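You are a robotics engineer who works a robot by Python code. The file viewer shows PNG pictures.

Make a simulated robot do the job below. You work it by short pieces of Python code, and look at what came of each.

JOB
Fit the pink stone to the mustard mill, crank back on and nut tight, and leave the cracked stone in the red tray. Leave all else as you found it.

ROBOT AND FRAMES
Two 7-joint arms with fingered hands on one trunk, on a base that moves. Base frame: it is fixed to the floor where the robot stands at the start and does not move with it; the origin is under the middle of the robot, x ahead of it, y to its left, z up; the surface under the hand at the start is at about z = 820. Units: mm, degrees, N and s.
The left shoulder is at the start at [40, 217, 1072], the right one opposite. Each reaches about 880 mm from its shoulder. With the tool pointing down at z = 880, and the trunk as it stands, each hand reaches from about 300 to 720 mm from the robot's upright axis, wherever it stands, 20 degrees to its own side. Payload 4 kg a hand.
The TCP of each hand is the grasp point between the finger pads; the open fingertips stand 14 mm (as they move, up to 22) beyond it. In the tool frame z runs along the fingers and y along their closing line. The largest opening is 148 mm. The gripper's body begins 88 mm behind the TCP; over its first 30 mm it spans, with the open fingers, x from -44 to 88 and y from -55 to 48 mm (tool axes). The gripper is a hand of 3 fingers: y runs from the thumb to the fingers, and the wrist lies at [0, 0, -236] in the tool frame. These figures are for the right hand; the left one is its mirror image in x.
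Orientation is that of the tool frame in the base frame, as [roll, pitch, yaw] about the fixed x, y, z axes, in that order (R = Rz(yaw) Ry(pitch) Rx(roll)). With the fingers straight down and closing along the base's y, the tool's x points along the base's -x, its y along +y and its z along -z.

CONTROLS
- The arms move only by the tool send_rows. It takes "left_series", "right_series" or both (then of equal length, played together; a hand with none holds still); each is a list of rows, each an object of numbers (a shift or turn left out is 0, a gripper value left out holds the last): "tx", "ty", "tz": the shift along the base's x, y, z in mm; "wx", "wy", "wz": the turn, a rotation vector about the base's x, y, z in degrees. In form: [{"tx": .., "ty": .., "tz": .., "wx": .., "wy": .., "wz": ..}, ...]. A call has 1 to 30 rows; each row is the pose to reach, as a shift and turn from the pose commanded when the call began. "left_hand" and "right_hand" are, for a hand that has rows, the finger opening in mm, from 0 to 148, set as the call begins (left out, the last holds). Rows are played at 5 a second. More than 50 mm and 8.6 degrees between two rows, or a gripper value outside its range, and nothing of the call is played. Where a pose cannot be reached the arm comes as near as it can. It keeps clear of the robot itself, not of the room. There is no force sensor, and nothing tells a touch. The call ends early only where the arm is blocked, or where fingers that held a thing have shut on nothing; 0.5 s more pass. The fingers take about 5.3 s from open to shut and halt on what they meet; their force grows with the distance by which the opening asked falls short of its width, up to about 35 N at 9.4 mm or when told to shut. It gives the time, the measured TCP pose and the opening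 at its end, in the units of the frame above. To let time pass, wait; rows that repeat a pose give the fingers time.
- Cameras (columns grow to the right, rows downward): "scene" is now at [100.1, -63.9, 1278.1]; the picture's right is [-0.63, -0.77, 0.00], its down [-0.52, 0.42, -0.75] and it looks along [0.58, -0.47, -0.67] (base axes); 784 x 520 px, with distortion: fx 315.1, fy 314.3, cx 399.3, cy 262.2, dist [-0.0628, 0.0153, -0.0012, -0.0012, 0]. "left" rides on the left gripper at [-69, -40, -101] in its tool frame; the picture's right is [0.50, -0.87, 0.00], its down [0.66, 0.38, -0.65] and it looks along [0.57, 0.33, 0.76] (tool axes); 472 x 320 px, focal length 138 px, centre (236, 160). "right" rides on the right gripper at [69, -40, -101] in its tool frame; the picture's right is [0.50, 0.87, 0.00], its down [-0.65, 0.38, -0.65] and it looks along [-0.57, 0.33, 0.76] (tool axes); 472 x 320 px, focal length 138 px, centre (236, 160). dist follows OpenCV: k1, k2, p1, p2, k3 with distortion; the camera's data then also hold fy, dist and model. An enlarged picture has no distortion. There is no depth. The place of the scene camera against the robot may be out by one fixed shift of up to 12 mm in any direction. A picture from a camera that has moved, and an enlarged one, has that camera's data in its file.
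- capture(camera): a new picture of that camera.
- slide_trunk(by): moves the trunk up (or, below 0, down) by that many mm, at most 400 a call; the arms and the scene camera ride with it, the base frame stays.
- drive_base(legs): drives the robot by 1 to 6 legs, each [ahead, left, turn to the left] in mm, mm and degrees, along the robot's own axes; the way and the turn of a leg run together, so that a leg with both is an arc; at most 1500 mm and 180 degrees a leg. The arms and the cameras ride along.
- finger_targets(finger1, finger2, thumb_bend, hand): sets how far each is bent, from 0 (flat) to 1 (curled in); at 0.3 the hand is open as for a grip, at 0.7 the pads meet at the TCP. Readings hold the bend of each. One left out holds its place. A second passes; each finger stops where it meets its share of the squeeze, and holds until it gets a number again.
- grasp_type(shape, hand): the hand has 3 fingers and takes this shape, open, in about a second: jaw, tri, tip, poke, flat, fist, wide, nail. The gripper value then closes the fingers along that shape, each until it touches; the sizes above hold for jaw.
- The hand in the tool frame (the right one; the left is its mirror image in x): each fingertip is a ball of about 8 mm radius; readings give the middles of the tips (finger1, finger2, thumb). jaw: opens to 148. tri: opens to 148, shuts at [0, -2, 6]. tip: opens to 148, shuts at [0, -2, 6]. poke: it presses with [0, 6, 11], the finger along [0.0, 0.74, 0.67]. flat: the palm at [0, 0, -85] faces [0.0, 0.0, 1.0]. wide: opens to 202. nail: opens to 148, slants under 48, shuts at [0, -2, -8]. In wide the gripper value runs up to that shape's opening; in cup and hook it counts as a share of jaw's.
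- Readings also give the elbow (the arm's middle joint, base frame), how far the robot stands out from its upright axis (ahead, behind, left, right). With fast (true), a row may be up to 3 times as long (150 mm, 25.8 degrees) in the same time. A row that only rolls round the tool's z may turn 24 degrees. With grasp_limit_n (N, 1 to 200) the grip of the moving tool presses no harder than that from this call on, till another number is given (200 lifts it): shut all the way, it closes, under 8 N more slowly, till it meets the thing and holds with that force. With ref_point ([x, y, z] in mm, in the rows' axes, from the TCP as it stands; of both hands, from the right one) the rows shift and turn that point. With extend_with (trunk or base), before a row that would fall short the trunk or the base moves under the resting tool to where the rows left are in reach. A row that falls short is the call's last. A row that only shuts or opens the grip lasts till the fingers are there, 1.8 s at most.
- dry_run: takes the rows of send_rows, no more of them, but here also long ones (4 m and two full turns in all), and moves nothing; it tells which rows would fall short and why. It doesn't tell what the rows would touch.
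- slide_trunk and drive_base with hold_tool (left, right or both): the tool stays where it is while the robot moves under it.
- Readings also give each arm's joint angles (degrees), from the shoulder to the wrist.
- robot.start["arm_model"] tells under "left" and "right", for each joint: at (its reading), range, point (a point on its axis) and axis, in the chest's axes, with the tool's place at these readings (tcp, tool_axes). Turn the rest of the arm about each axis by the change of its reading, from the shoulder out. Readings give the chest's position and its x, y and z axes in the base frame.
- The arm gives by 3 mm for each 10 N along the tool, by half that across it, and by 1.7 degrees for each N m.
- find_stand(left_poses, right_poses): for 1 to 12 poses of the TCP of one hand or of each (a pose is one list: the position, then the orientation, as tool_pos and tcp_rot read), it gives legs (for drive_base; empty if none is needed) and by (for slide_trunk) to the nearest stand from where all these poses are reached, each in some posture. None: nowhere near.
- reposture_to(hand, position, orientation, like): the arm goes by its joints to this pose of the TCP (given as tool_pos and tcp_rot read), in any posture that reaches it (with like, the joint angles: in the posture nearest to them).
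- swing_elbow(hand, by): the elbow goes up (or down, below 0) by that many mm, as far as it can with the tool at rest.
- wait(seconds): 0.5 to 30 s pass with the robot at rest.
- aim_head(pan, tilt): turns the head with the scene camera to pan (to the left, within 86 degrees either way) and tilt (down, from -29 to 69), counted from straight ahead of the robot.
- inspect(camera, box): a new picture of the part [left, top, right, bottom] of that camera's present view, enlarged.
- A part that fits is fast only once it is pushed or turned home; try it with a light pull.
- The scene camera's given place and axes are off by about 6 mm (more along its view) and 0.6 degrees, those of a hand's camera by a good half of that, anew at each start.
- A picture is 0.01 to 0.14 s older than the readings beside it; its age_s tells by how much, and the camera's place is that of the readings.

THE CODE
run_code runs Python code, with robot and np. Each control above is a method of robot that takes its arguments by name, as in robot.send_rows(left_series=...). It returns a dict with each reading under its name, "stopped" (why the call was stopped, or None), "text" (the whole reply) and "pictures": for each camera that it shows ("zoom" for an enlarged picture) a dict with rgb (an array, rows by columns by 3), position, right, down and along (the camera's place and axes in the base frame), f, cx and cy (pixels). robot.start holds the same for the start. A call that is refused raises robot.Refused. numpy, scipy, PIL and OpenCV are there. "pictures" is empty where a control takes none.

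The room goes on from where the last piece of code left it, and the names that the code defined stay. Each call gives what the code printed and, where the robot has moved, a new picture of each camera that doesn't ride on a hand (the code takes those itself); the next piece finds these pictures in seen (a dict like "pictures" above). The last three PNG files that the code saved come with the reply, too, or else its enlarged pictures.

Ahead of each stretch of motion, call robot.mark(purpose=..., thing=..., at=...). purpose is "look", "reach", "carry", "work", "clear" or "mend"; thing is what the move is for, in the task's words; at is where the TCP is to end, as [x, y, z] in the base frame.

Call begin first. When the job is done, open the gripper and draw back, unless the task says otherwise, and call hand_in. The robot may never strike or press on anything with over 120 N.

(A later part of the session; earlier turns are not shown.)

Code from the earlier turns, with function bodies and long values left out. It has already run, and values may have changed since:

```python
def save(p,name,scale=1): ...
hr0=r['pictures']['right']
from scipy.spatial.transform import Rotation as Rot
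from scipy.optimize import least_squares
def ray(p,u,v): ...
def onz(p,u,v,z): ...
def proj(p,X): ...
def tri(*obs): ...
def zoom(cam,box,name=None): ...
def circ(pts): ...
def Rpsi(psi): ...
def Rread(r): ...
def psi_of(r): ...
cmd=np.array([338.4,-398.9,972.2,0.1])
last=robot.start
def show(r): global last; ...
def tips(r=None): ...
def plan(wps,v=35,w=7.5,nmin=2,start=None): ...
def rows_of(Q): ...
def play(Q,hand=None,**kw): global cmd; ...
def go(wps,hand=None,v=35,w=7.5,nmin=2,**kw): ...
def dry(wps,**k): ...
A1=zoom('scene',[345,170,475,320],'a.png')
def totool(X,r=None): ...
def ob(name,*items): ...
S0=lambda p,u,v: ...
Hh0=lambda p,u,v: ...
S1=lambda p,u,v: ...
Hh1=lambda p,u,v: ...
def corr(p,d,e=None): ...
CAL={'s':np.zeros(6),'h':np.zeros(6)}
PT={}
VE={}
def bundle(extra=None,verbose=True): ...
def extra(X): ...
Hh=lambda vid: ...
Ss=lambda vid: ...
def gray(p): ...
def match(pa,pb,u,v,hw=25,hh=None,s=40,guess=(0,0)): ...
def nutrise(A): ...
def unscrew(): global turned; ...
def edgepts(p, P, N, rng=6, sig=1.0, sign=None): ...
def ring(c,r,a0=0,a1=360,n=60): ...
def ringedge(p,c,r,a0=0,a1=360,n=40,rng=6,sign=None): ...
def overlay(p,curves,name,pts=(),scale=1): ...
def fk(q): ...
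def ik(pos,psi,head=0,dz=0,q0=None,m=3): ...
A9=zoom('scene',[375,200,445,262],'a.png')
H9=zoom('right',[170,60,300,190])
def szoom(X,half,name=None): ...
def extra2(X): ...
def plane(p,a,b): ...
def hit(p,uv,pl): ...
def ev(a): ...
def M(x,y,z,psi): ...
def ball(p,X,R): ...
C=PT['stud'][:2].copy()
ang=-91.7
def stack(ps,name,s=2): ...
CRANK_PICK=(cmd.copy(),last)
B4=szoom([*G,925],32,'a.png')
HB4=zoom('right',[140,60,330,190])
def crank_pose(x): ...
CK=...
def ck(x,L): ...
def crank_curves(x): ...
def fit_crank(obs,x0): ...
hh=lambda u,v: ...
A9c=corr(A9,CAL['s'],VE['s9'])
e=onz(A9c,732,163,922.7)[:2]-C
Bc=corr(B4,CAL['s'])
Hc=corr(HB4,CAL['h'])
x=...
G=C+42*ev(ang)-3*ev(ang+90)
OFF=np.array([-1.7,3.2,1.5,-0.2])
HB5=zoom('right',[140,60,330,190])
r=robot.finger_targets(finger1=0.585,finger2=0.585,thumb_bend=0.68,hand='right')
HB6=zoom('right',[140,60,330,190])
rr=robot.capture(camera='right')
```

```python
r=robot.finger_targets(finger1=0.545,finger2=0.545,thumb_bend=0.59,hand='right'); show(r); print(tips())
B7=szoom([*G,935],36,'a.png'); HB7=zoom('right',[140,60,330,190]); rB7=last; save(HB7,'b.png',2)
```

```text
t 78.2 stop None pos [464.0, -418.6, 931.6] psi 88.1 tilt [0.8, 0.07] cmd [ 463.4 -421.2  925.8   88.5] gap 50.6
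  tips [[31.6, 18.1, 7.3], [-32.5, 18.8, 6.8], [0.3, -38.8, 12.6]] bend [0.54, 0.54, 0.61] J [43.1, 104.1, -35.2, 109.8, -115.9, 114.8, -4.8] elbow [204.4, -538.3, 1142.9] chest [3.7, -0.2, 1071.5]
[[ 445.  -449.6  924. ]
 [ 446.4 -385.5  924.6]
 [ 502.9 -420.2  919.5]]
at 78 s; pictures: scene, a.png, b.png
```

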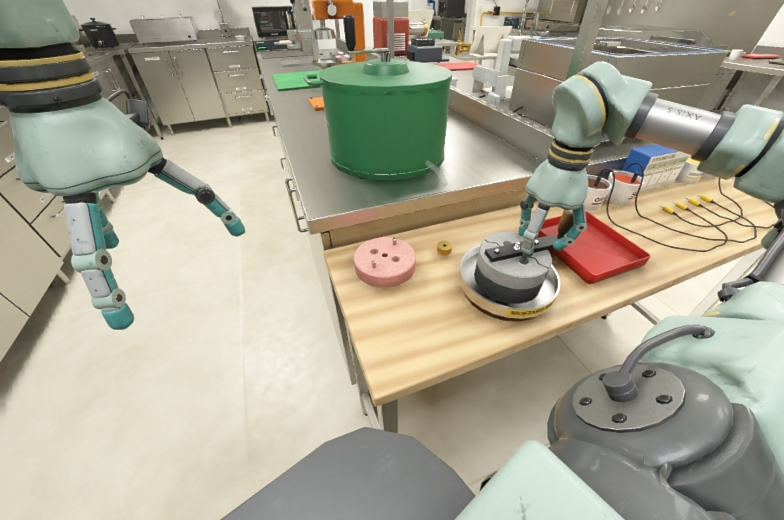

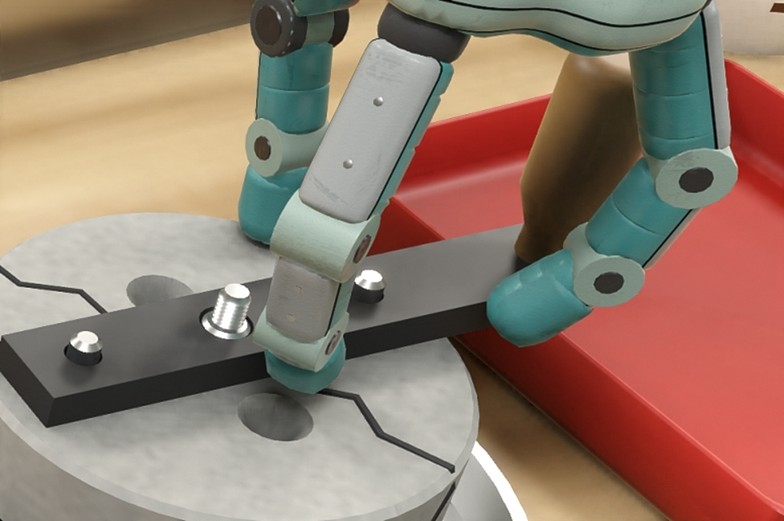

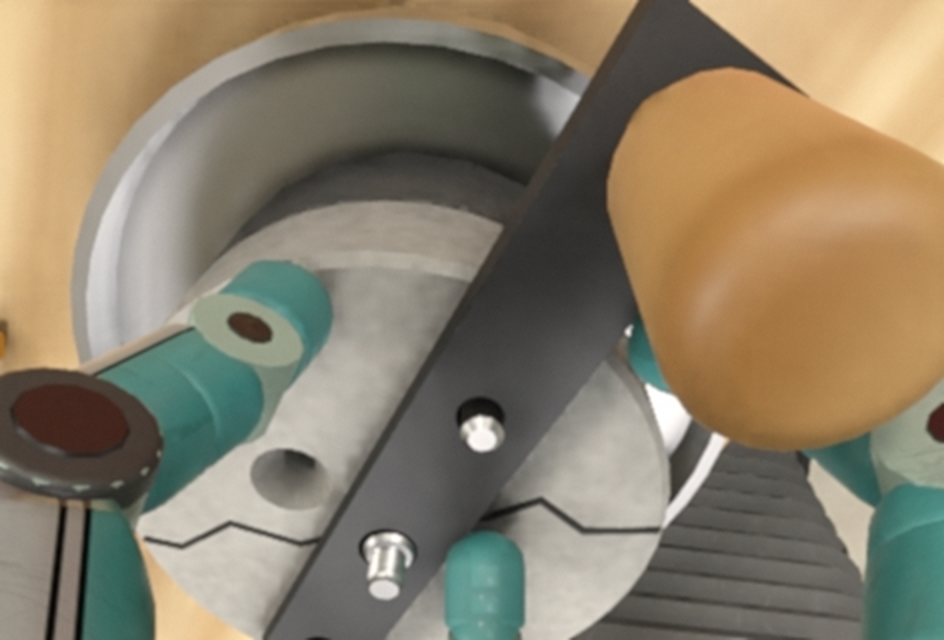

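```python
cmd=np.r_[cmd,0.0]; OFF=np.r_[OFF,0]
def Rc(q): return Rpsi(q[3])*Rot.from_euler('x',q[4],degrees=True)
def M(x,y,z,psi,t=0): return np.array([x,y,z,psi,t],float)-OFF
def D(x=0,y=0,z=0,psi=0,t=0): return cmd+np.array([x,y,z,psi,t],float)
def rows_of(Q):
    out=[]
    for q in Q:
        w=[0,0,q[3]-cmd[3]] if abs(q[4]-cmd[4])<1e-6 else (Rc(q)*Rc(cmd).inv()).as_rotvec(degrees=True)
        out.append(dict(tx=float(q[0]-cmd[0]),ty=float(q[1]-cmd[1]),tz=float(q[2]-cmd[2]),wx=float(w[0]),wy=float(w[1]),wz=float(w[2])))
    return out
G=C+42*ev(ang)-3.7*ev(ang+90)
OFF=np.array([-1.7,2.5,1.8,-0.3,0])
go([M(*G,929.2,88.3,5.6)],nmin=3); print(tips())
r=robot.finger_targets(finger1=0.585,finger2=0.585,thumb_bend=0.70,hand='right'); show(r); print(tips())
B8=szoom([*G,935],36,'a.png'); HB8=zoom('right',[140,60,330,190]); rB8=last; save(HB8,'b.png',2)
```

```text
t 79.4 stop None pos [460.5, -418.8, 928.5] psi 88.4 tilt [5.6, 0.24] cmd [ 462.7 -420.5  927.4   88.6    5.6] gap 45.7
  tips [[31.6, 18.1, 7.3], [-30.2, 17.6, 4.7], [0.0, -33.0, 9.0]] bend [0.54, 0.55, 0.59] J [49.1, 107.2, -42.1, 114.4, -113.1, 106.5, 0.2] elbow [182.9, -542.6, 1145.3] chest [5.2, -1.4, 1070.1]
[[ 442.3 -449.8  919.2]
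 [ 444.3 -388.1  922.3]
 [ 494.2 -419.7  922.8]]
t 80.8 stop None pos [461.7, -418.4, 930.6] psi 88.4 tilt [5.8, 0.14] cmd [ 462.7 -420.5  927.4   88.6    5.6] gap 29.3
  tips [[25.7, 17.8, 6.2], [-25.9, 17.9, 6.0], [-0.2, -18.3, 9.2]] bend [0.58, 0.57, 0.68] J [49.1, 107.2, -41.9, 114.3, -113.2, 106.4, 0.1] elbow [181.8, -540.6, 1144.6] chest [5.6, -1.1, 1070.1]
[[ 443.9 -443.6  922.5]
 [ 445.2 -392.   923. ]
 [ 480.8 -418.7  923.3]]
at 81 s; pictures: scene, a.png, b.png
```

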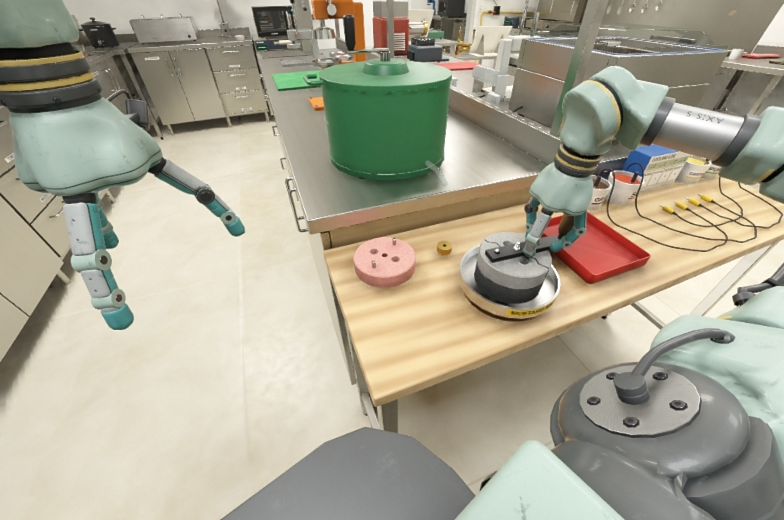

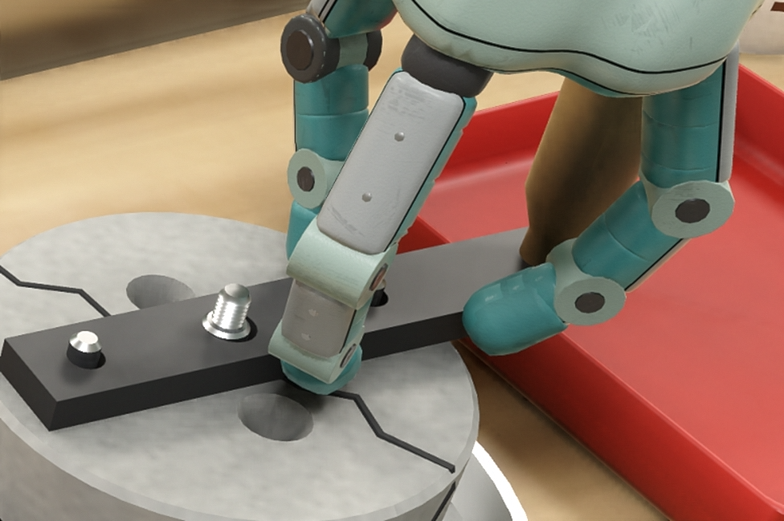

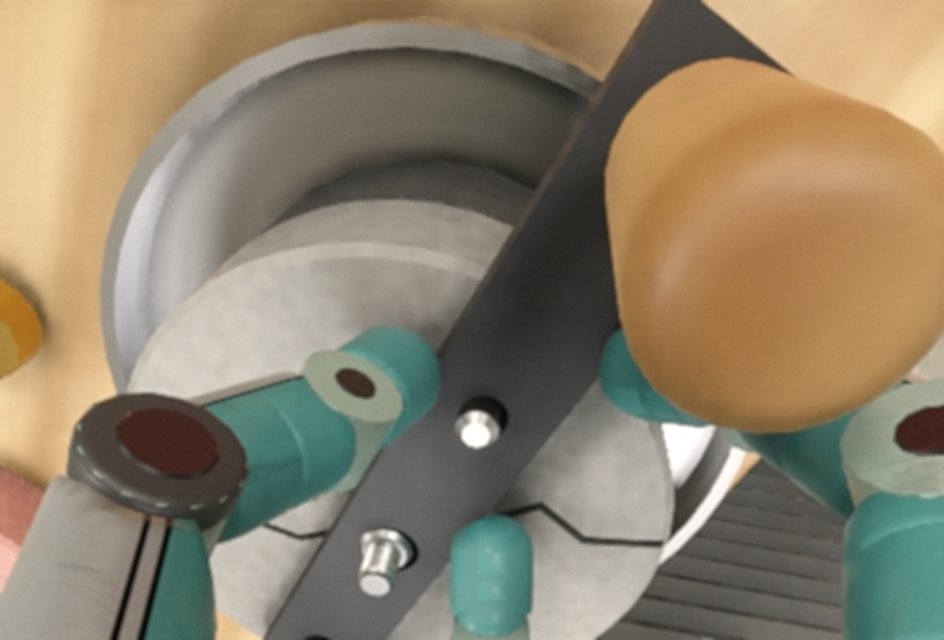

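```python
CRANK_PICK=(cmd.copy(),last)
robot.mark(purpose='carry',thing='crank',at=[447,-180,840])
go([D(z=10)],v=3.5); print(tips())
B9=szoom([*G,935],36,'a.png'); HB9=zoom('right',[140,60,330,190]); rB9=last
stack([HB8,HB9],'c.png')
```

```text
t 82.4 stop None pos [461.2, -418.9, 939.3] psi 88.4 tilt [5.4, 0.35] cmd [ 462.7 -420.5  937.4   88.6    5.6] gap 24.4
  tips [[27.2, 17.5, 6.2], [-27.9, 17.3, 6.1], [0.1, -12.5, 5.9]] bend [0.57, 0.57, 0.68] J [48.3, 107.1, -39.8, 113.8, -113.3, 108.3, -0.9] elbow [188.8, -541.8, 1146.3] chest [5.4, -1.5, 1070.1]
[[ 443.6 -445.5  931.2]
 [ 445.3 -390.5  931.8]
 [ 474.2 -419.3  934.6]]
at 82 s; pictures: scene, a.png, c.png
```

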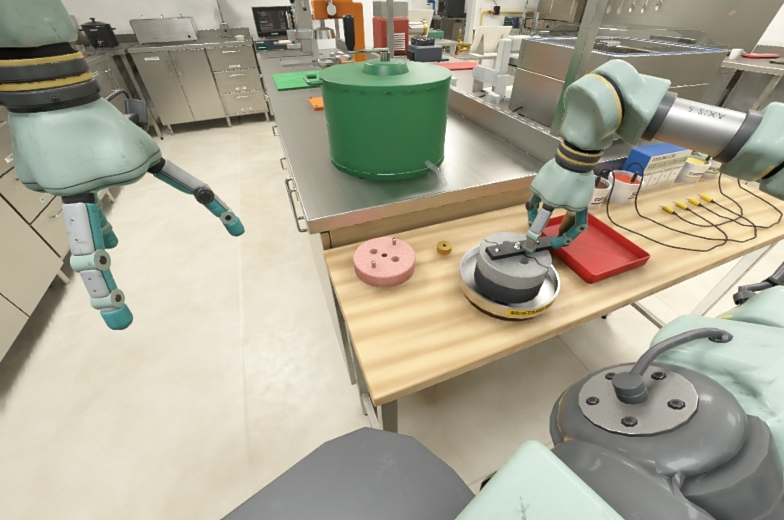

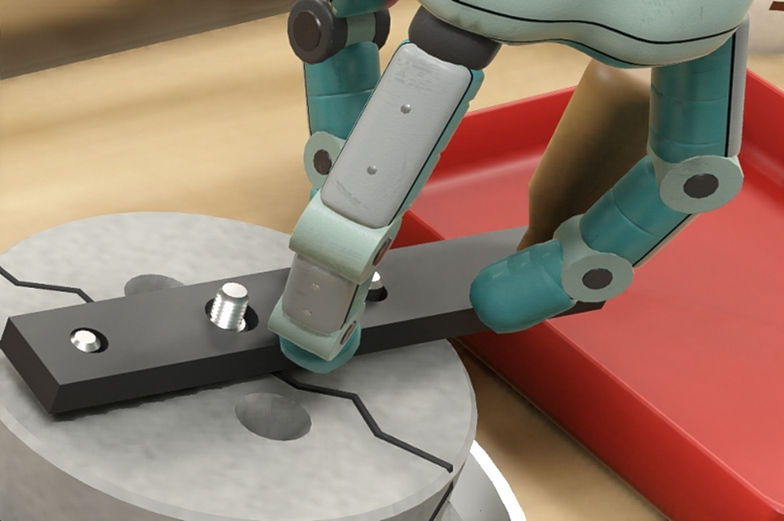

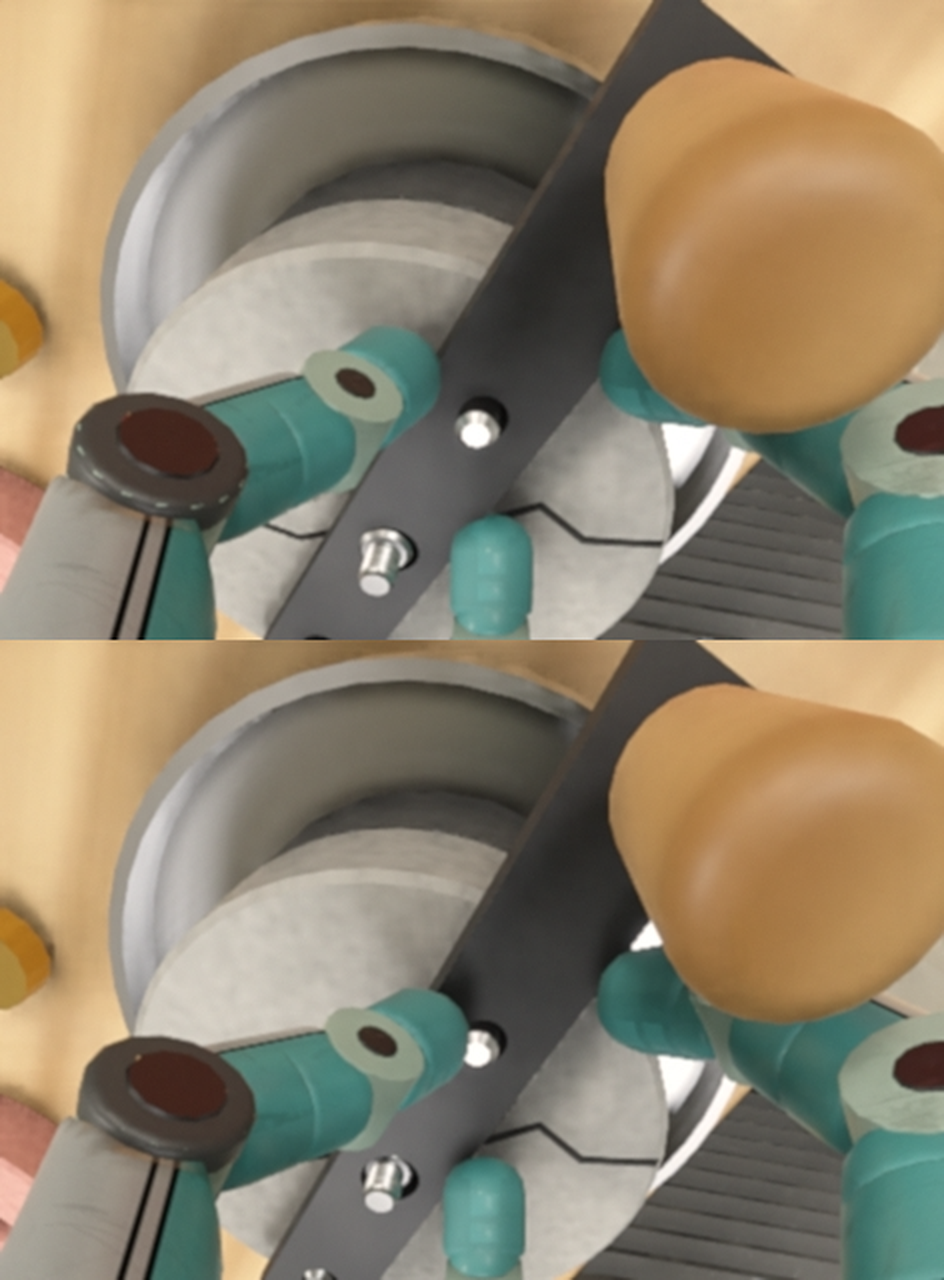

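```python
B10=szoom([*G,935],36); HB10=zoom('right',[140,60,330,215])
Bc=corr(B10,CAL['s']); Hc=corr(HB10,CAL['h'])
x=[*C,922.7,ang,0,0]
overlay(Bc,crank_curves(x)+[ball(Bc,t,8) for t in tips()],'a.png'); overlay(Hc,crank_curves(x)+[ball(Hc,t,8) for t in tips()],'b.png',scale=2)
B8c=corr(B8,CAL['s']); overlay(B8c,crank_curves(x)+[ball(B8c,t,8) for t in tips(rB8)],'c.png')
B9c=corr(B9,CAL['s']); H9c=corr(HB9,CAL['h'])
x=fit_crank([(B9c,'h1',(89,340)),(B9c,'h0',(231,316)),(B9c,'c1',(9,318)),(B9c,'c2',(62,385)),(B9c,'c2b',(53,414)),(H9c,'h0',hh(387,1178-640))],[*C,925,ang,0,0]); print(x)
```

```text
res [ 0.   0.4 -1.4 -1.4  0.1  0.2  0.6 -0.3 -0.7 -0.   1.6 -0.3] sd [0.27, 0.32, 0.33, 0.47, 0.63, 1.36]
[ 465.5 -376.4  926.1  -90.5    3.1    3. ]
at 82 s; pictures: a.png, b.png, c.png
```

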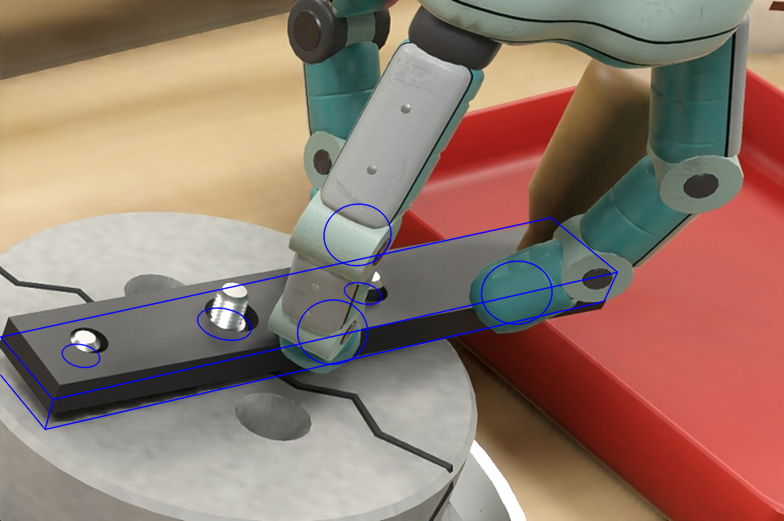

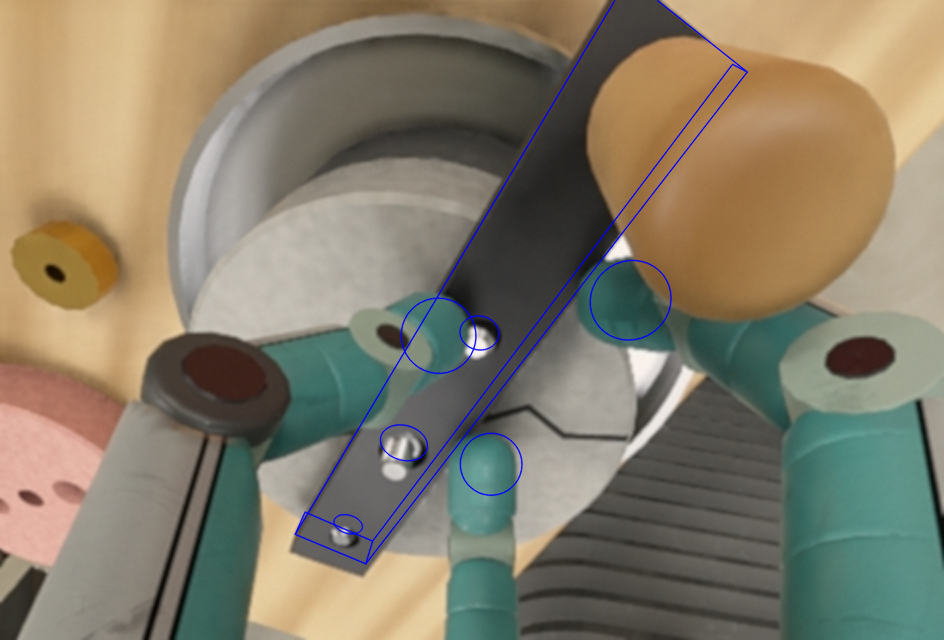

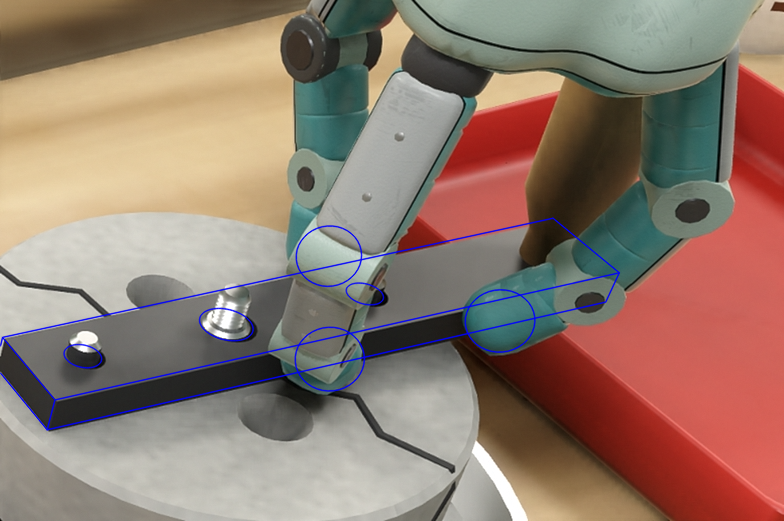

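```python
K=C+97.2*ev(ang); print(K)
robot.mark(purpose='mend',thing='crank',at=[*K,964])
go([M(457,-419,950,88.3,3)],hand=76,v=3)
go([M(451,-430,960,88.3,1),M(452,-452,964,88.3,0),M(*K,964,88.3,0)],v=14)
K1=szoom([464,-415,940],46); HK1=zoom('right',[140,80,330,210]); rK1=last
x=[*C,922.7,ang,0,0]
overlay(corr(K1,CAL['s']),crank_curves(x)+[ring([*K,z],12) for z in (947,958,980)],'a.png'); overlay(corr(HK1,CAL['h']),crank_curves(x)+[ring([*K,z],12) for z in (947,980)],'b.png',scale=2)
```

```text
[ 463.  -473.3]
t 83.9 stop None pos [457.4, -419.8, 950.6] psi 88.2 tilt [2.91, 0.21] cmd [ 458.7 -421.5  948.2   88.6    3. ] gap 76.3
  tips [[39.9, 22.5, 5.4], [-40.3, 23.7, 6.5], [0.3, -46.1, 6.1]] bend [0.49, 0.49, 0.5] J [44.6, 106.9, -34.6, 111.6, -113.7, 113.7, -4.4] elbow [189.9, -540.0, 1152.5] chest [5.1, -1.4, 1070.1]
t 85.7 stop None pos [462.7, -472.2, 963.2] psi 88.4 tilt [0.01, 0.3] cmd [ 464.7 -475.8  962.2   88.6    0. ] gap 76.3
  tips [[39.9, 22.5, 5.4], [-41.0, 23.6, 5.7], [0.3, -46.1, 6.1]] bend [0.49, 0.49, 0.5] J [40.0, 108.7, -32.9, 99.6, -113.7, 117.5, -18.6] elbow [185.1, -536.5, 1164.1] chest [3.9, -1.2, 1071.6]
at 86 s; pictures: scene, a.png, b.png
```

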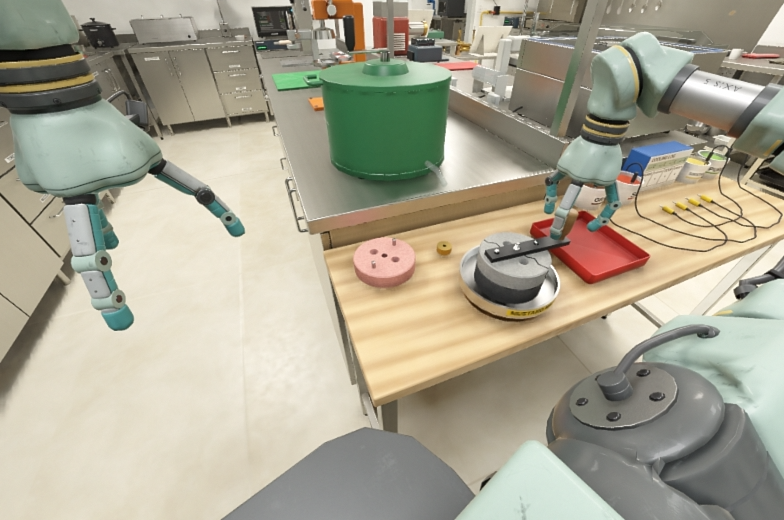

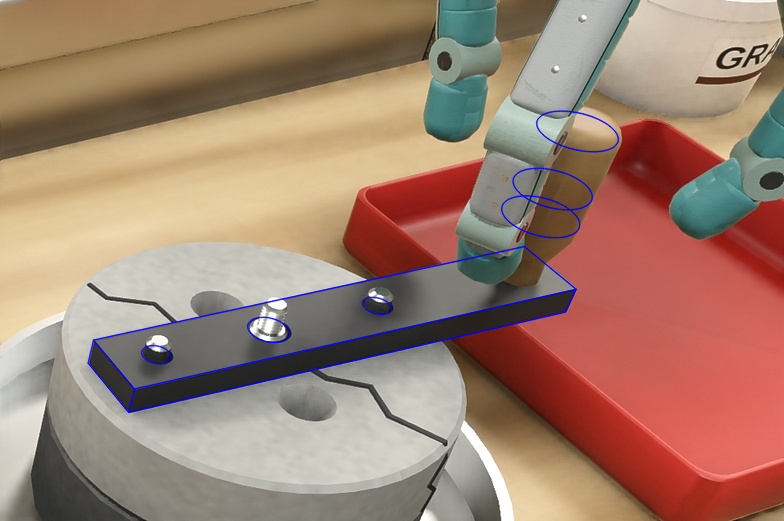

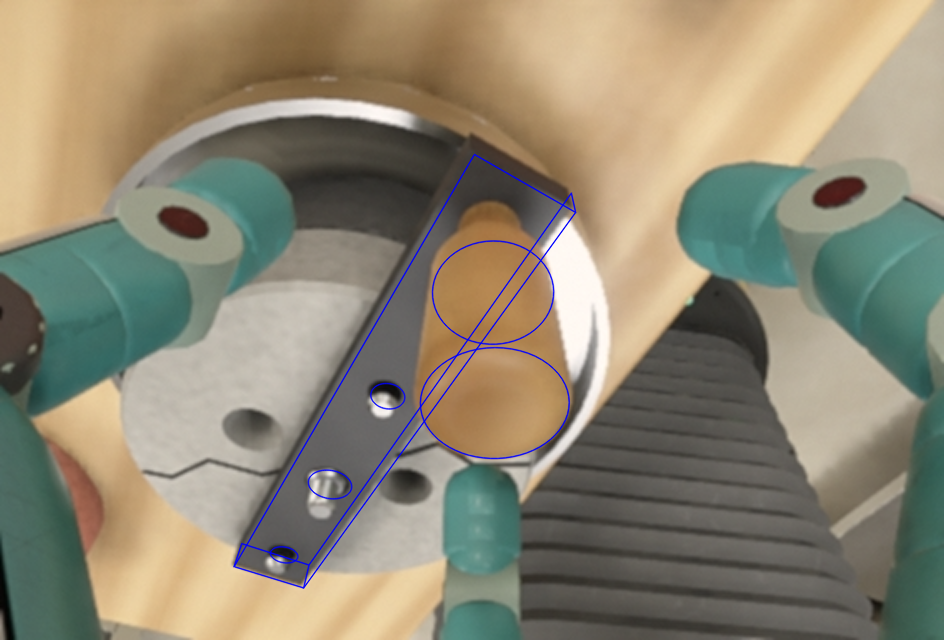

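```python
play([D(x=0.6,y=-0.8)],hand=8,grasp_limit_n=35)
if np.mean([np.hypot(*t[:2]) for t in last['right_fingertips']])>21: show(robot.wait(seconds=0.6))
K2=szoom([464,-415,940],46); HK2=zoom('right',[140,80,330,210]); rK2=last
CRANK_PICK=(cmd.copy(),last)
robot.mark(purpose='carry',thing='crank',at=[450,-240,875])
go([D(z=10)],v=3.5)
K3=szoom([464,-415,940],46); HK3=zoom('right',[140,80,330,210]); rK3=last
overlay(corr(K2,CAL['s']),crank_curves(x),'a.png'); save(K3,'b.png'); stack([HK2,HK3],'c.png')
```

```text
t 88.3 stop None pos [463.7, -474.0, 962.3] psi 88.5 tilt [0.01, 0.2] cmd [ 465.3 -476.6  962.2   88.6    0. ] gap 21.9
  tips [[16.0, 10.8, 4.6], [-14.5, 7.5, 4.2], [-0.4, -14.6, 5.0]] bend [0.65, 0.66, 0.65] J [39.7, 108.6, -32.8, 99.3, -113.9, 117.5, -18.9] elbow [189.0, -533.5, 1165.4] chest [4.0, -1.4, 1071.6]
t 89.7 stop None pos [464.1, -471.8, 972.7] psi 88.6 tilt [-0.1, 0.2] cmd [ 465.3 -476.6  972.2   88.6    0. ] gap 22.0
  tips [[15.5, 9.4, 5.0], [-15.4, 7.5, 5.0], [-0.4, -14.6, 5.0]] bend [0.65, 0.66, 0.65] J [38.3, 109.2, -30.6, 98.9, -113.7, 118.8, -19.8] elbow [190.7, -536.0, 1169.3] chest [4.8, -0.1, 1071.5]
at 90 s; pictures: scene, a.png, b.png, c.png
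```

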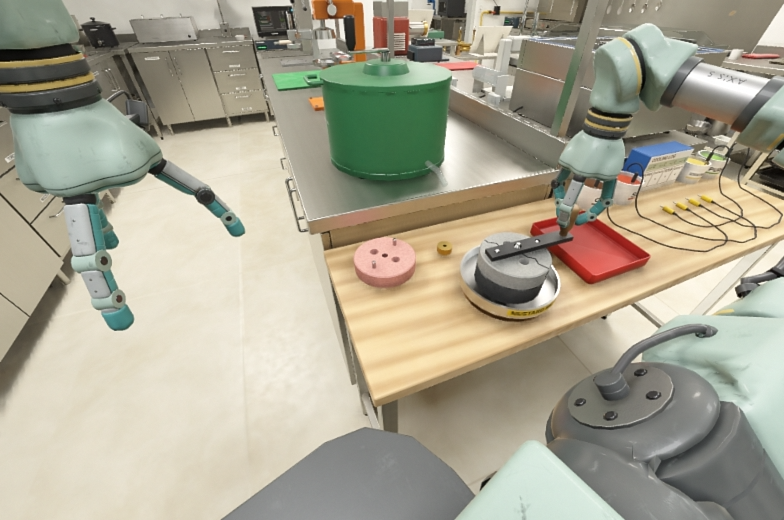

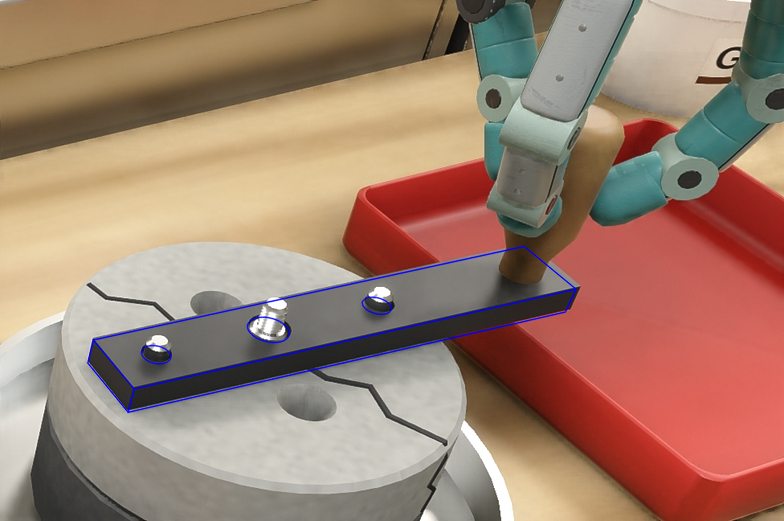

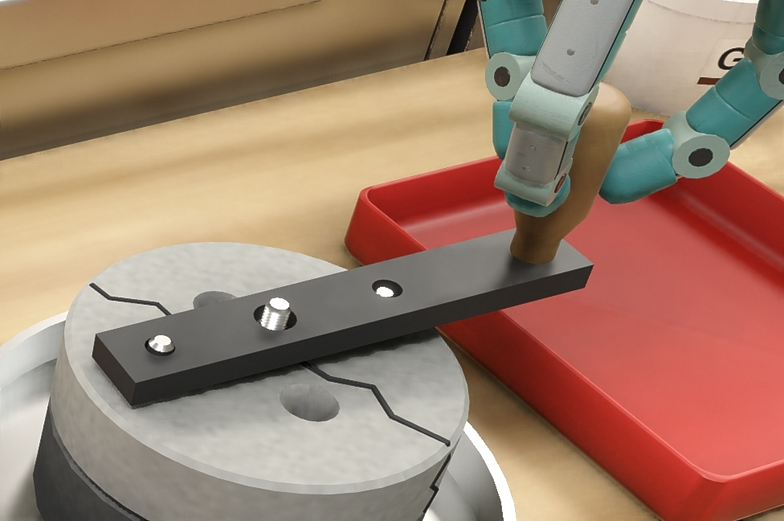

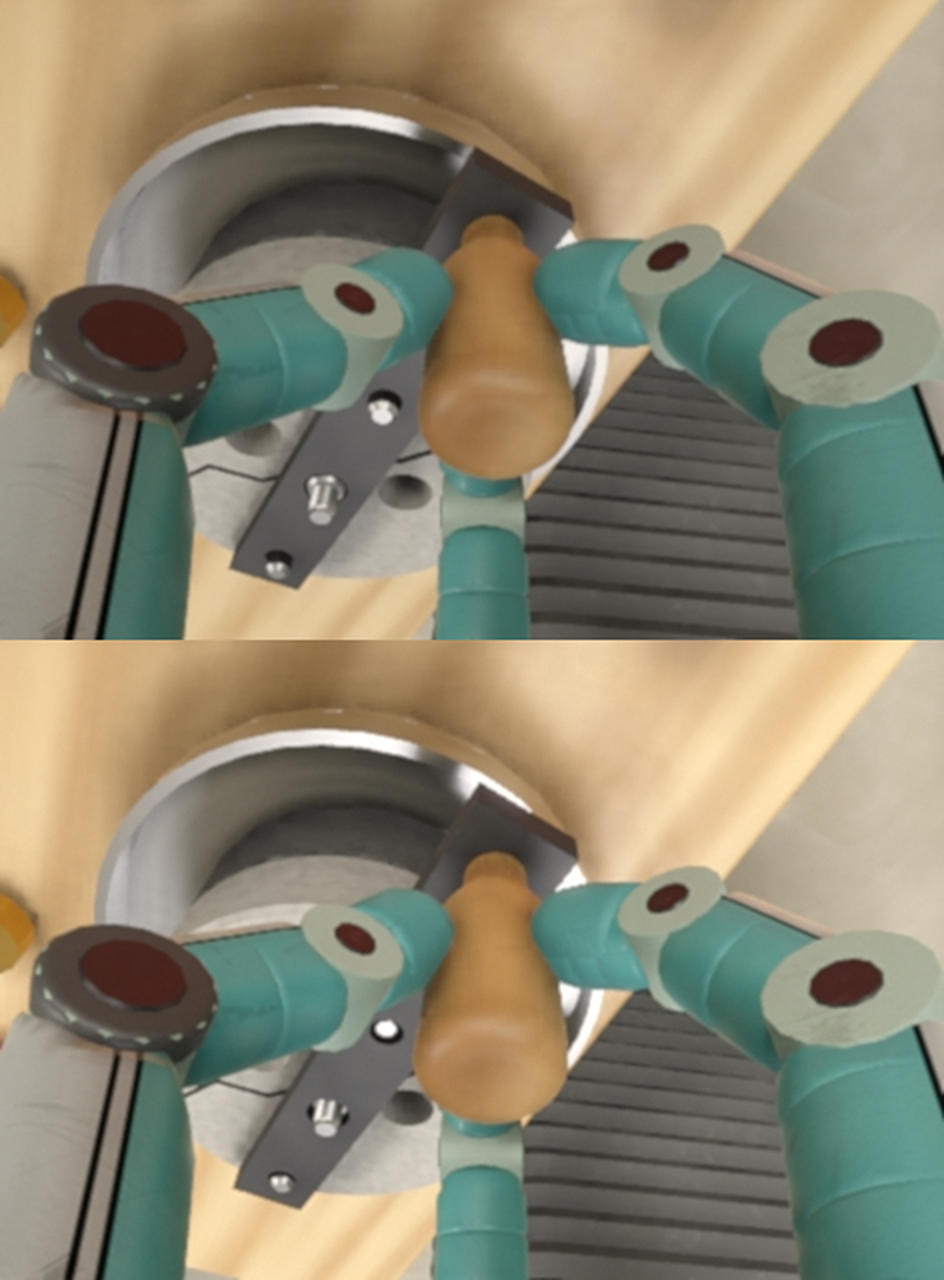

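```python
cmd=np.r_[cmd[:4],0.,0.]; OFF=np.array([-1.6,2.8,0.8,-0.1,0,0])
def Rc(q): return Rot.from_rotvec([q[4],q[5],0],degrees=True)*Rpsi(q[3])
def M(x,y,z,psi,rx=0,ry=0): return np.array([x,y,z,psi,rx,ry],float)-OFF
def D(x=0,y=0,z=0,psi=0,rx=0,ry=0): return cmd+np.array([x,y,z,psi,rx,ry],float)
def rows_of(Q):
    out=[]
    for q in Q:
        w=[0,0,q[3]-cmd[3]] if abs(np.r_[q[4:],cmd[4:]]).max()<1e-6 else (Rc(q)*Rc(cmd).inv()).as_rotvec(degrees=True)
        out.append(dict(tx=float(q[0]-cmd[0]),ty=float(q[1]-cmd[1]),tz=float(q[2]-cmd[2]),wx=float(w[0]),wy=float(w[1]),wz=float(w[2])))
    return out
go([D(z=4,rx=3),D(z=14,rx=3),D(z=26,rx=3)],v=[2.5,4,8])
K4=szoom([464,-415,945],46,'a.png'); HK4=zoom('right',[140,80,330,210]); rK4=last; save(HK4,'b.png',2)
```

```text
t 92.3 stop None pos [463.2, -474.4, 999.6] psi 88.3 tilt [-0.01, 3.2] cmd [ 465.3 -476.6  998.2   88.6    3.     0. ] gap 22.3
  tips [[15.4, 8.9, 3.6], [-14.2, 7.6, 4.2], [-0.1, -15.3, 3.8]] bend [0.65, 0.66, 0.65] J [35.0, 110.6, -25.4, 94.6, -111.3, 122.0, -24.4] elbow [186.7, -528.5, 1181.5] chest [4.9, -0.4, 1071.1]
at 92 s; pictures: scene, a.png, b.png
```

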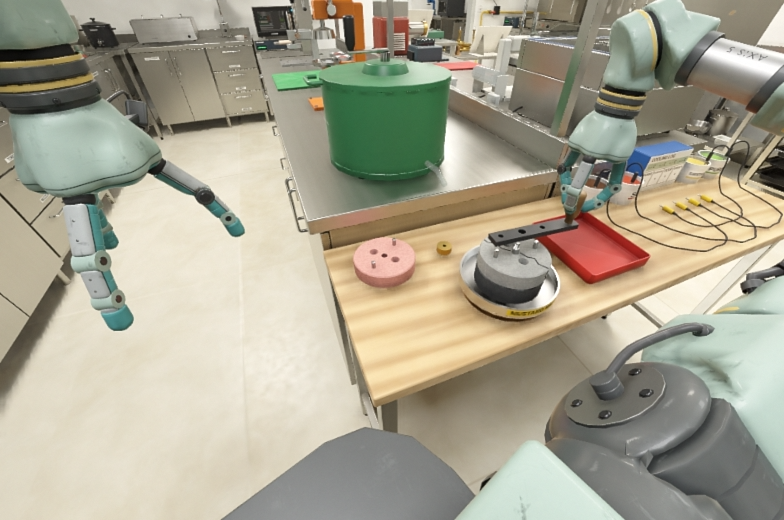

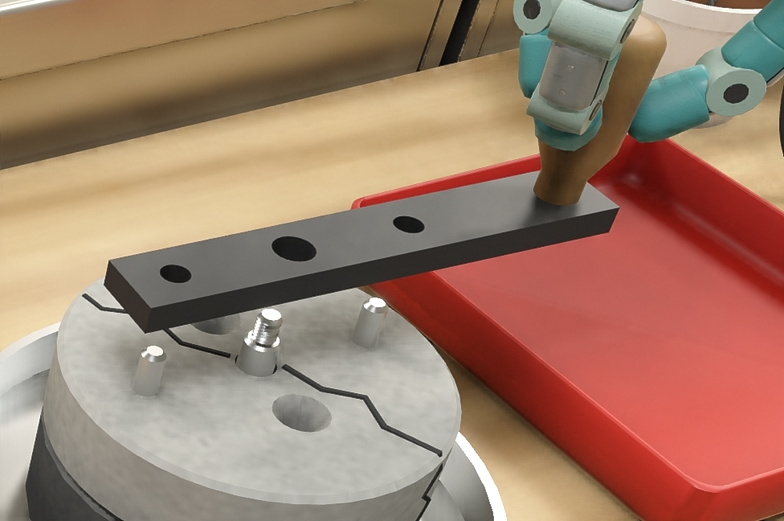

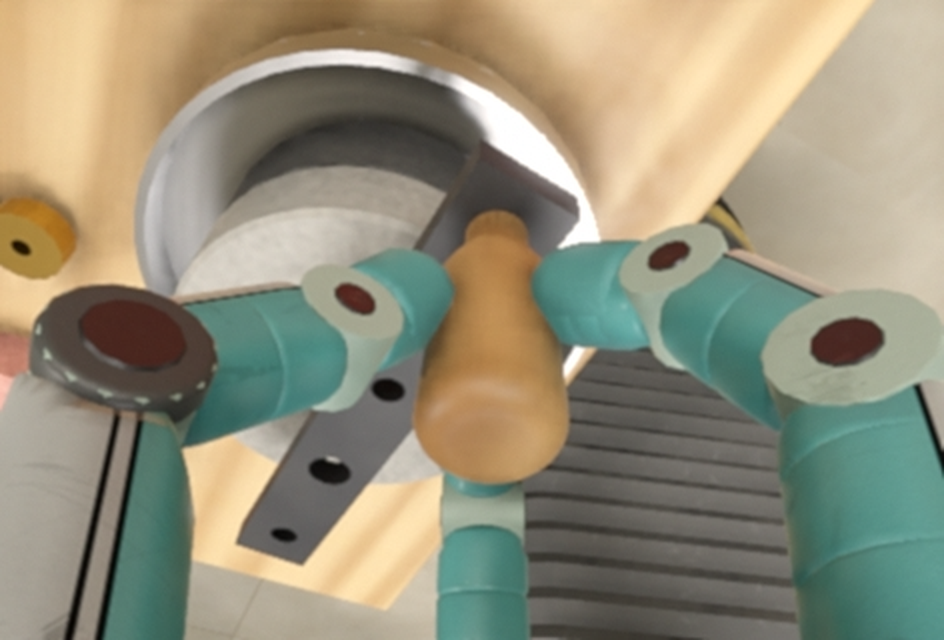

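```python
Kc=corr(K4,CAL['s']); Hc=corr(HK4,CAL['h'])
xk=fit_crank([(Kc,'h1',(175,273)),(Kc,'h0',(293.5,248.5)),(Kc,'h2',(408.5,224.5)),(Kc,'c1',(110,261)),(Kc,'c2',(152,308)),(Kc,'e2',(619,208)),(Hc,'h0',hh(329,470)),(Hc,'h1',hh(284,535)),(Hc,'h2',hh(389,390)),(Hc,'c1',hh(237,543)),(Hc,'c2',hh(304,565)),(Hc,'e2',hh(579,217))],[*C,955,ang,0,0]); print(xk)
print(ck(xk,[[-57,0,-10],[111,0,-10]]))
print(proj(Kc,[PT['stud'],PT['pin1'],PT['pin2'],PT['k0']]))
dry([M(455,-380,1003,88.3,3),M(448,-238,985,88.3,3),M(448,-238,862,88.3,3)])
```

```text
res [-0.2 -0.  -0.4 -0.2 -0.8 -0.2 -0.5 -1.5 -0.4 -0.8 -0.8 -0.6  1.6  0.
  1.4 -0.8  0.  -0.9  0.2 -0.   0.5 -0.1  0.3  0.6] sd [0.15, 0.17, 0.17, 0.13, 0.17, 1.18]
[ 466.5 -377.   959.   -92.6   -0.9    0. ]
[[ 469.1 -320.3  948.1]
 [ 461.5 -488.1  950.8]]
[[271.2 313.6]
 [155.1 350.2]
 [376.8 301.8]
 [440.9 452.1]]
every row is in reach
right fingertips at the last pose, as now bent (base frame): [[438.0, -254.0, 858.0], [440.0, -224.0, 860.0], [463.0, -238.0, 859.0]]
at 92 s; pictures: scene
```

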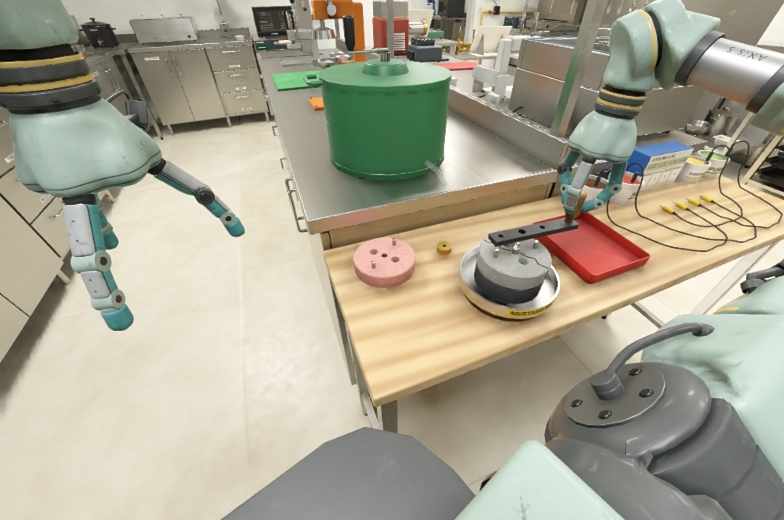

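```python
robot.mark(purpose='carry',thing='crank',at=[448,-238,871])
go([M(456,-380,1004,88.3,3.5),M(449,-262,992,88.3,3.5),M(448,-238,940,88.3,3.5),M(448,-238,888,88.3,3.3),M(448,-238,871.3,88.3,1.5)],v=[28,28,25,22,6])
K5=szoom([450,-165,840],60,'a.png'); HK5=zoom('right',[140,80,330,210]); rK5=last; save(HK5,'b.png',2)
```

```text
t 96.0 stop None pos [446.6, -237.4, 872.7] psi 88.2 tilt [-0.04, 2.0] cmd [ 449.6 -240.8  870.5   88.4    1.5    0. ] gap 22.3
  tips [[15.4, 8.6, 4.8], [-14.2, 7.6, 4.2], [-0.1, -15.3, 3.8]] bend [0.65, 0.66, 0.65] J [-29.1, 108.1, 26.3, 129.6, -106.0, 89.5, 42.1] elbow [307.8, -482.3, 1166.8] chest [5.0, -0.1, 1071.4]
at 96 s; pictures: scene, a.png, b.png
```

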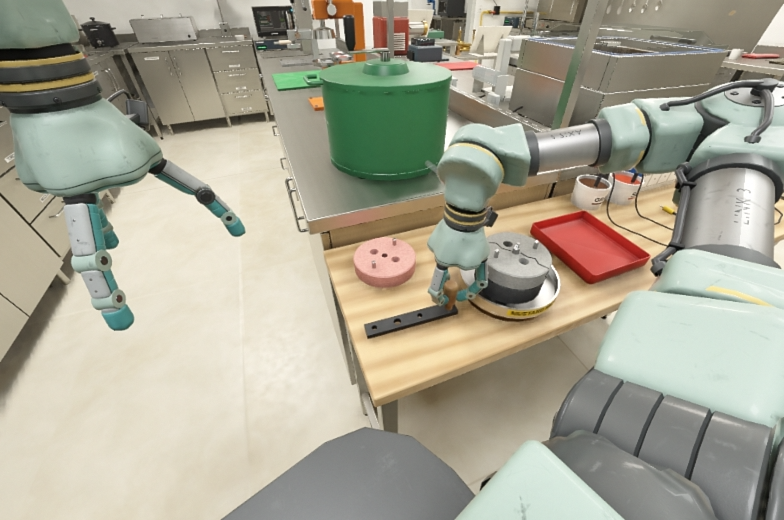

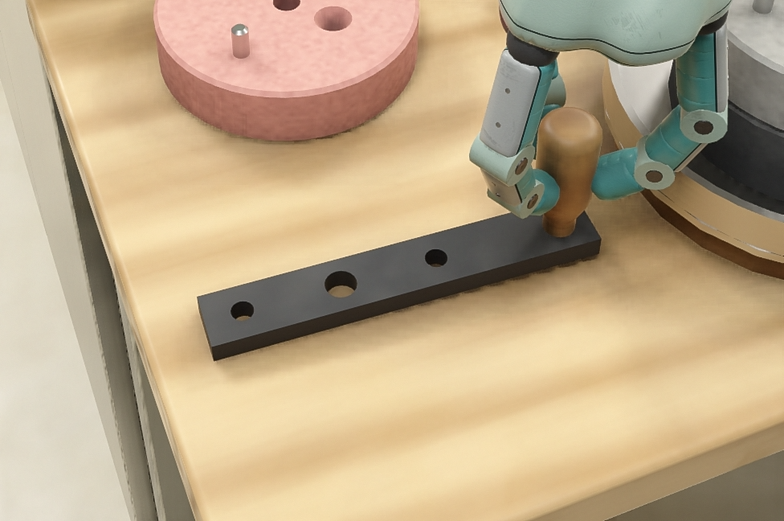

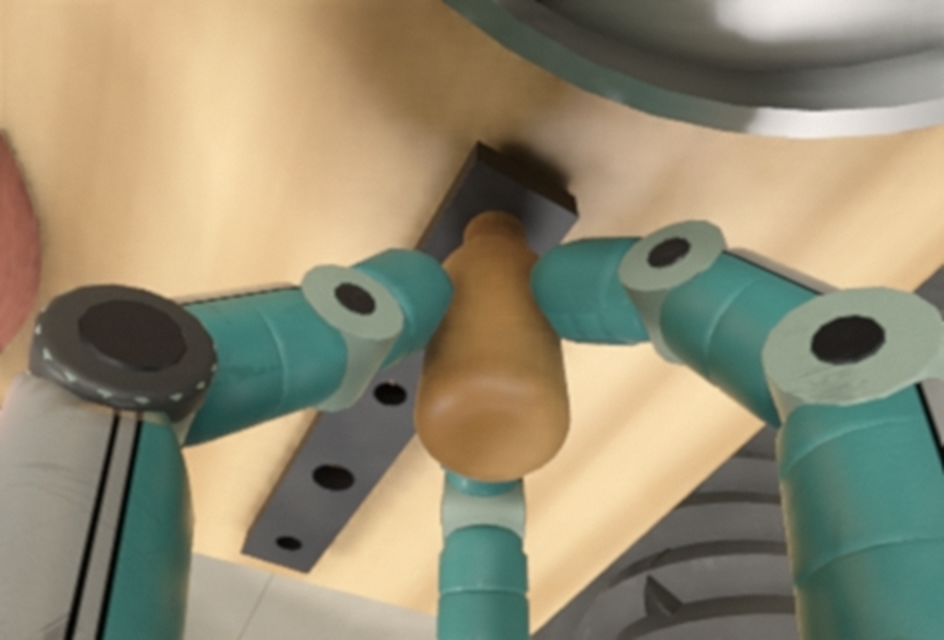

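```python
r0=robot.start; H0c=corr(hr0,CAL['h'])
def onfinger(Hc,r,uv,er,side,w):
    o,d=ray(Hc,*uv); o=totool(o,r); d=Rread(r).inv().apply(d); n=np.array(side+[0]); X=o+d*(w-o@n)/(d@n); return round(X[:2]@er,1),round(X[2],1)
print('thumb dist',onfinger(H0c,r0,hh(258,210),[0,-1],[1,0],9),'kn',onfinger(H0c,r0,hh(235,288),[0,-1],[1,0],12))
print('f1 dist',onfinger(H0c,r0,hh(690,212),[.866,.5],[.5,-.866],9),'kn',onfinger(H0c,r0,hh(720,287),[.866,.5],[.5,-.866],10))
A1c=corr(A1,CAL['s'],VE['s1']); H9c=corr(H9,CAL['h'],VE['h9'])
print(tri((A1c,624,263),(H9c,*hh(243,501))))
for uv in [(624,263),(777,168),(568,66)]: print(onz(A1c,*uv,851))
print(onz(corr(K4,CAL['s']),352,202,851), onz(A1c,622,292,823))
T1=szoom([505,-622,835],48,'a.png')
dry([M(448,-238,930,88),M(466,-376,960,88),M(466,-376,905,88),M(466,-376,975,88),M(500,-622,975,88),M(500,-622,845,88)])
```

```text
thumb dist (np.float64(75.1), np.float64(-18.2)) kn (np.float64(61.6), np.float64(-51.8))
f1 dist (np.float64(76.0), np.float64(-21.2)) kn (np.float64(65.4), np.float64(-51.6))
(array([ 408.5, -538.8,  855.6]), [1.0198084251910369, 1.0198084251909145])
[ 411.4 -542.4  851. ]
[ 413.1 -710.4  851. ]
[ 607.1 -707.8  851. ]
[ 604.2 -541.6  851. ] [ 412.5 -549.   823. ]
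every row is in reach
right fingertips at the last pose, as now bent (base frame): [[490.0, -638.0, 841.0], [492.0, -608.0, 842.0], [515.0, -623.0, 842.0]]
at 96 s; pictures: scene, a.png
```

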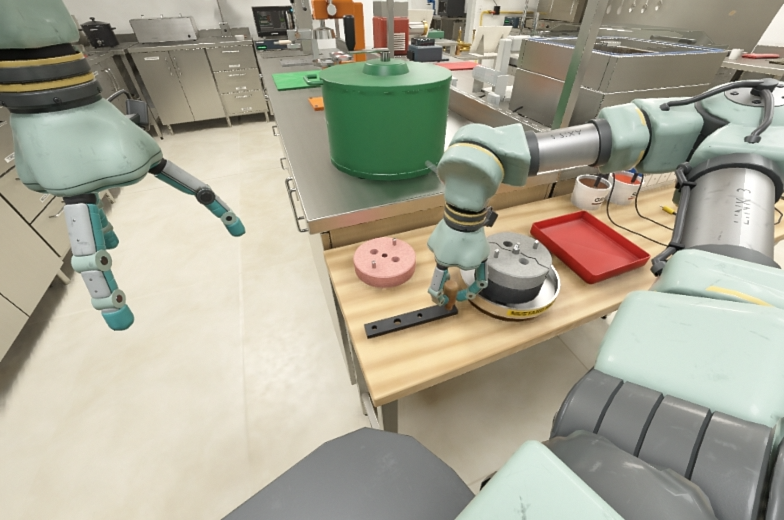

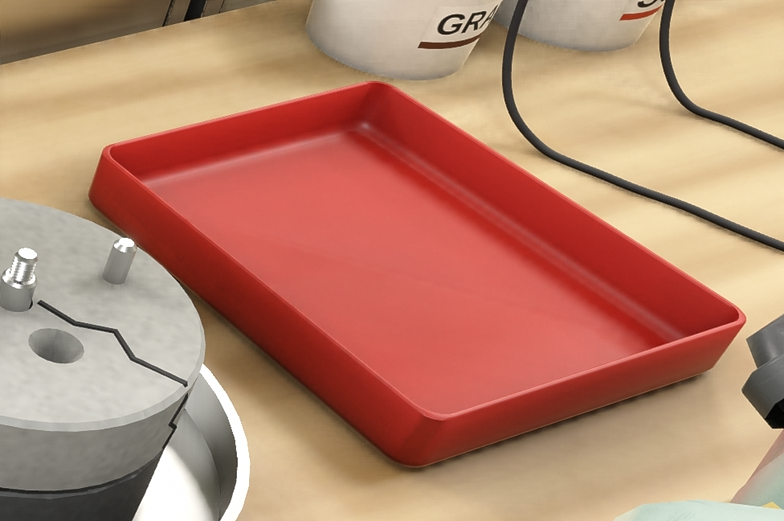

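```python
CRANK_DOWN=(cmd.copy(),last)
robot.mark(purpose='clear',thing='crank',at=[448,-238,925])
play([D(rx=-0.5),D(rx=-1),D(rx=-1.5,z=0.5)],hand=60)
OFF=np.array([-1.9,2.8,1.4,-0.1,0,0])
robot.mark(purpose='reach',thing='cracked stone',at=[*C,905])
go([M(448,-238,925,88.3),M(452,-275,962,88.3),M(*C,958,88.3),M(*C,936,88.3)],hand=148,v=[16,16,16,12])
K6=szoom([450,-175,850],60,'c.png')
G1=szoom([*C,925],52,'a.png'); HG1=zoom('right',[110,50,362,220]); rG1=last
overlay(corr(HG1,CAL['h']),[ring([*C,913],63),ring([*C,911],65),[PT['stud']]],'b.png',scale=2)
```

```text
t 97.1 stop None pos [446.9, -237.4, 872.9] psi 88.3 tilt [-0.09, 0.3] cmd [ 449.6 -240.8  871.    88.4   -0.     0. ] gap 56.3
  tips [[31.8, 18.2, 6.0], [-30.3, 16.5, 6.5], [-0.1, -35.9, 6.1]] bend [0.55, 0.56, 0.55] J [-30.1, 109.8, 26.4, 129.7, -106.2, 89.4, 43.2] elbow [314.9, -473.8, 1174.6] chest [4.8, 0.2, 1071.4]
t 100.9 stop None pos [465.0, -376.5, 937.0] psi 88.2 tilt [-0.19, 0.31] cmd [ 467.8 -378.9  934.6   88.4    0.     0. ] gap 147.8
  tips [[71.7, 41.2, 5.6], [-71.5, 40.5, 6.0], [0.2, -82.1, 5.8]] bend [0.29, 0.3, 0.3] J [29.2, 100.5, -18.0, 113.6, -117.2, 119.3, 1.4] elbow [230.1, -527.8, 1133.1] chest [4.5, -0.5, 1070.9]
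at 101 s; pictures: scene, c.png, a.png, b.png
```

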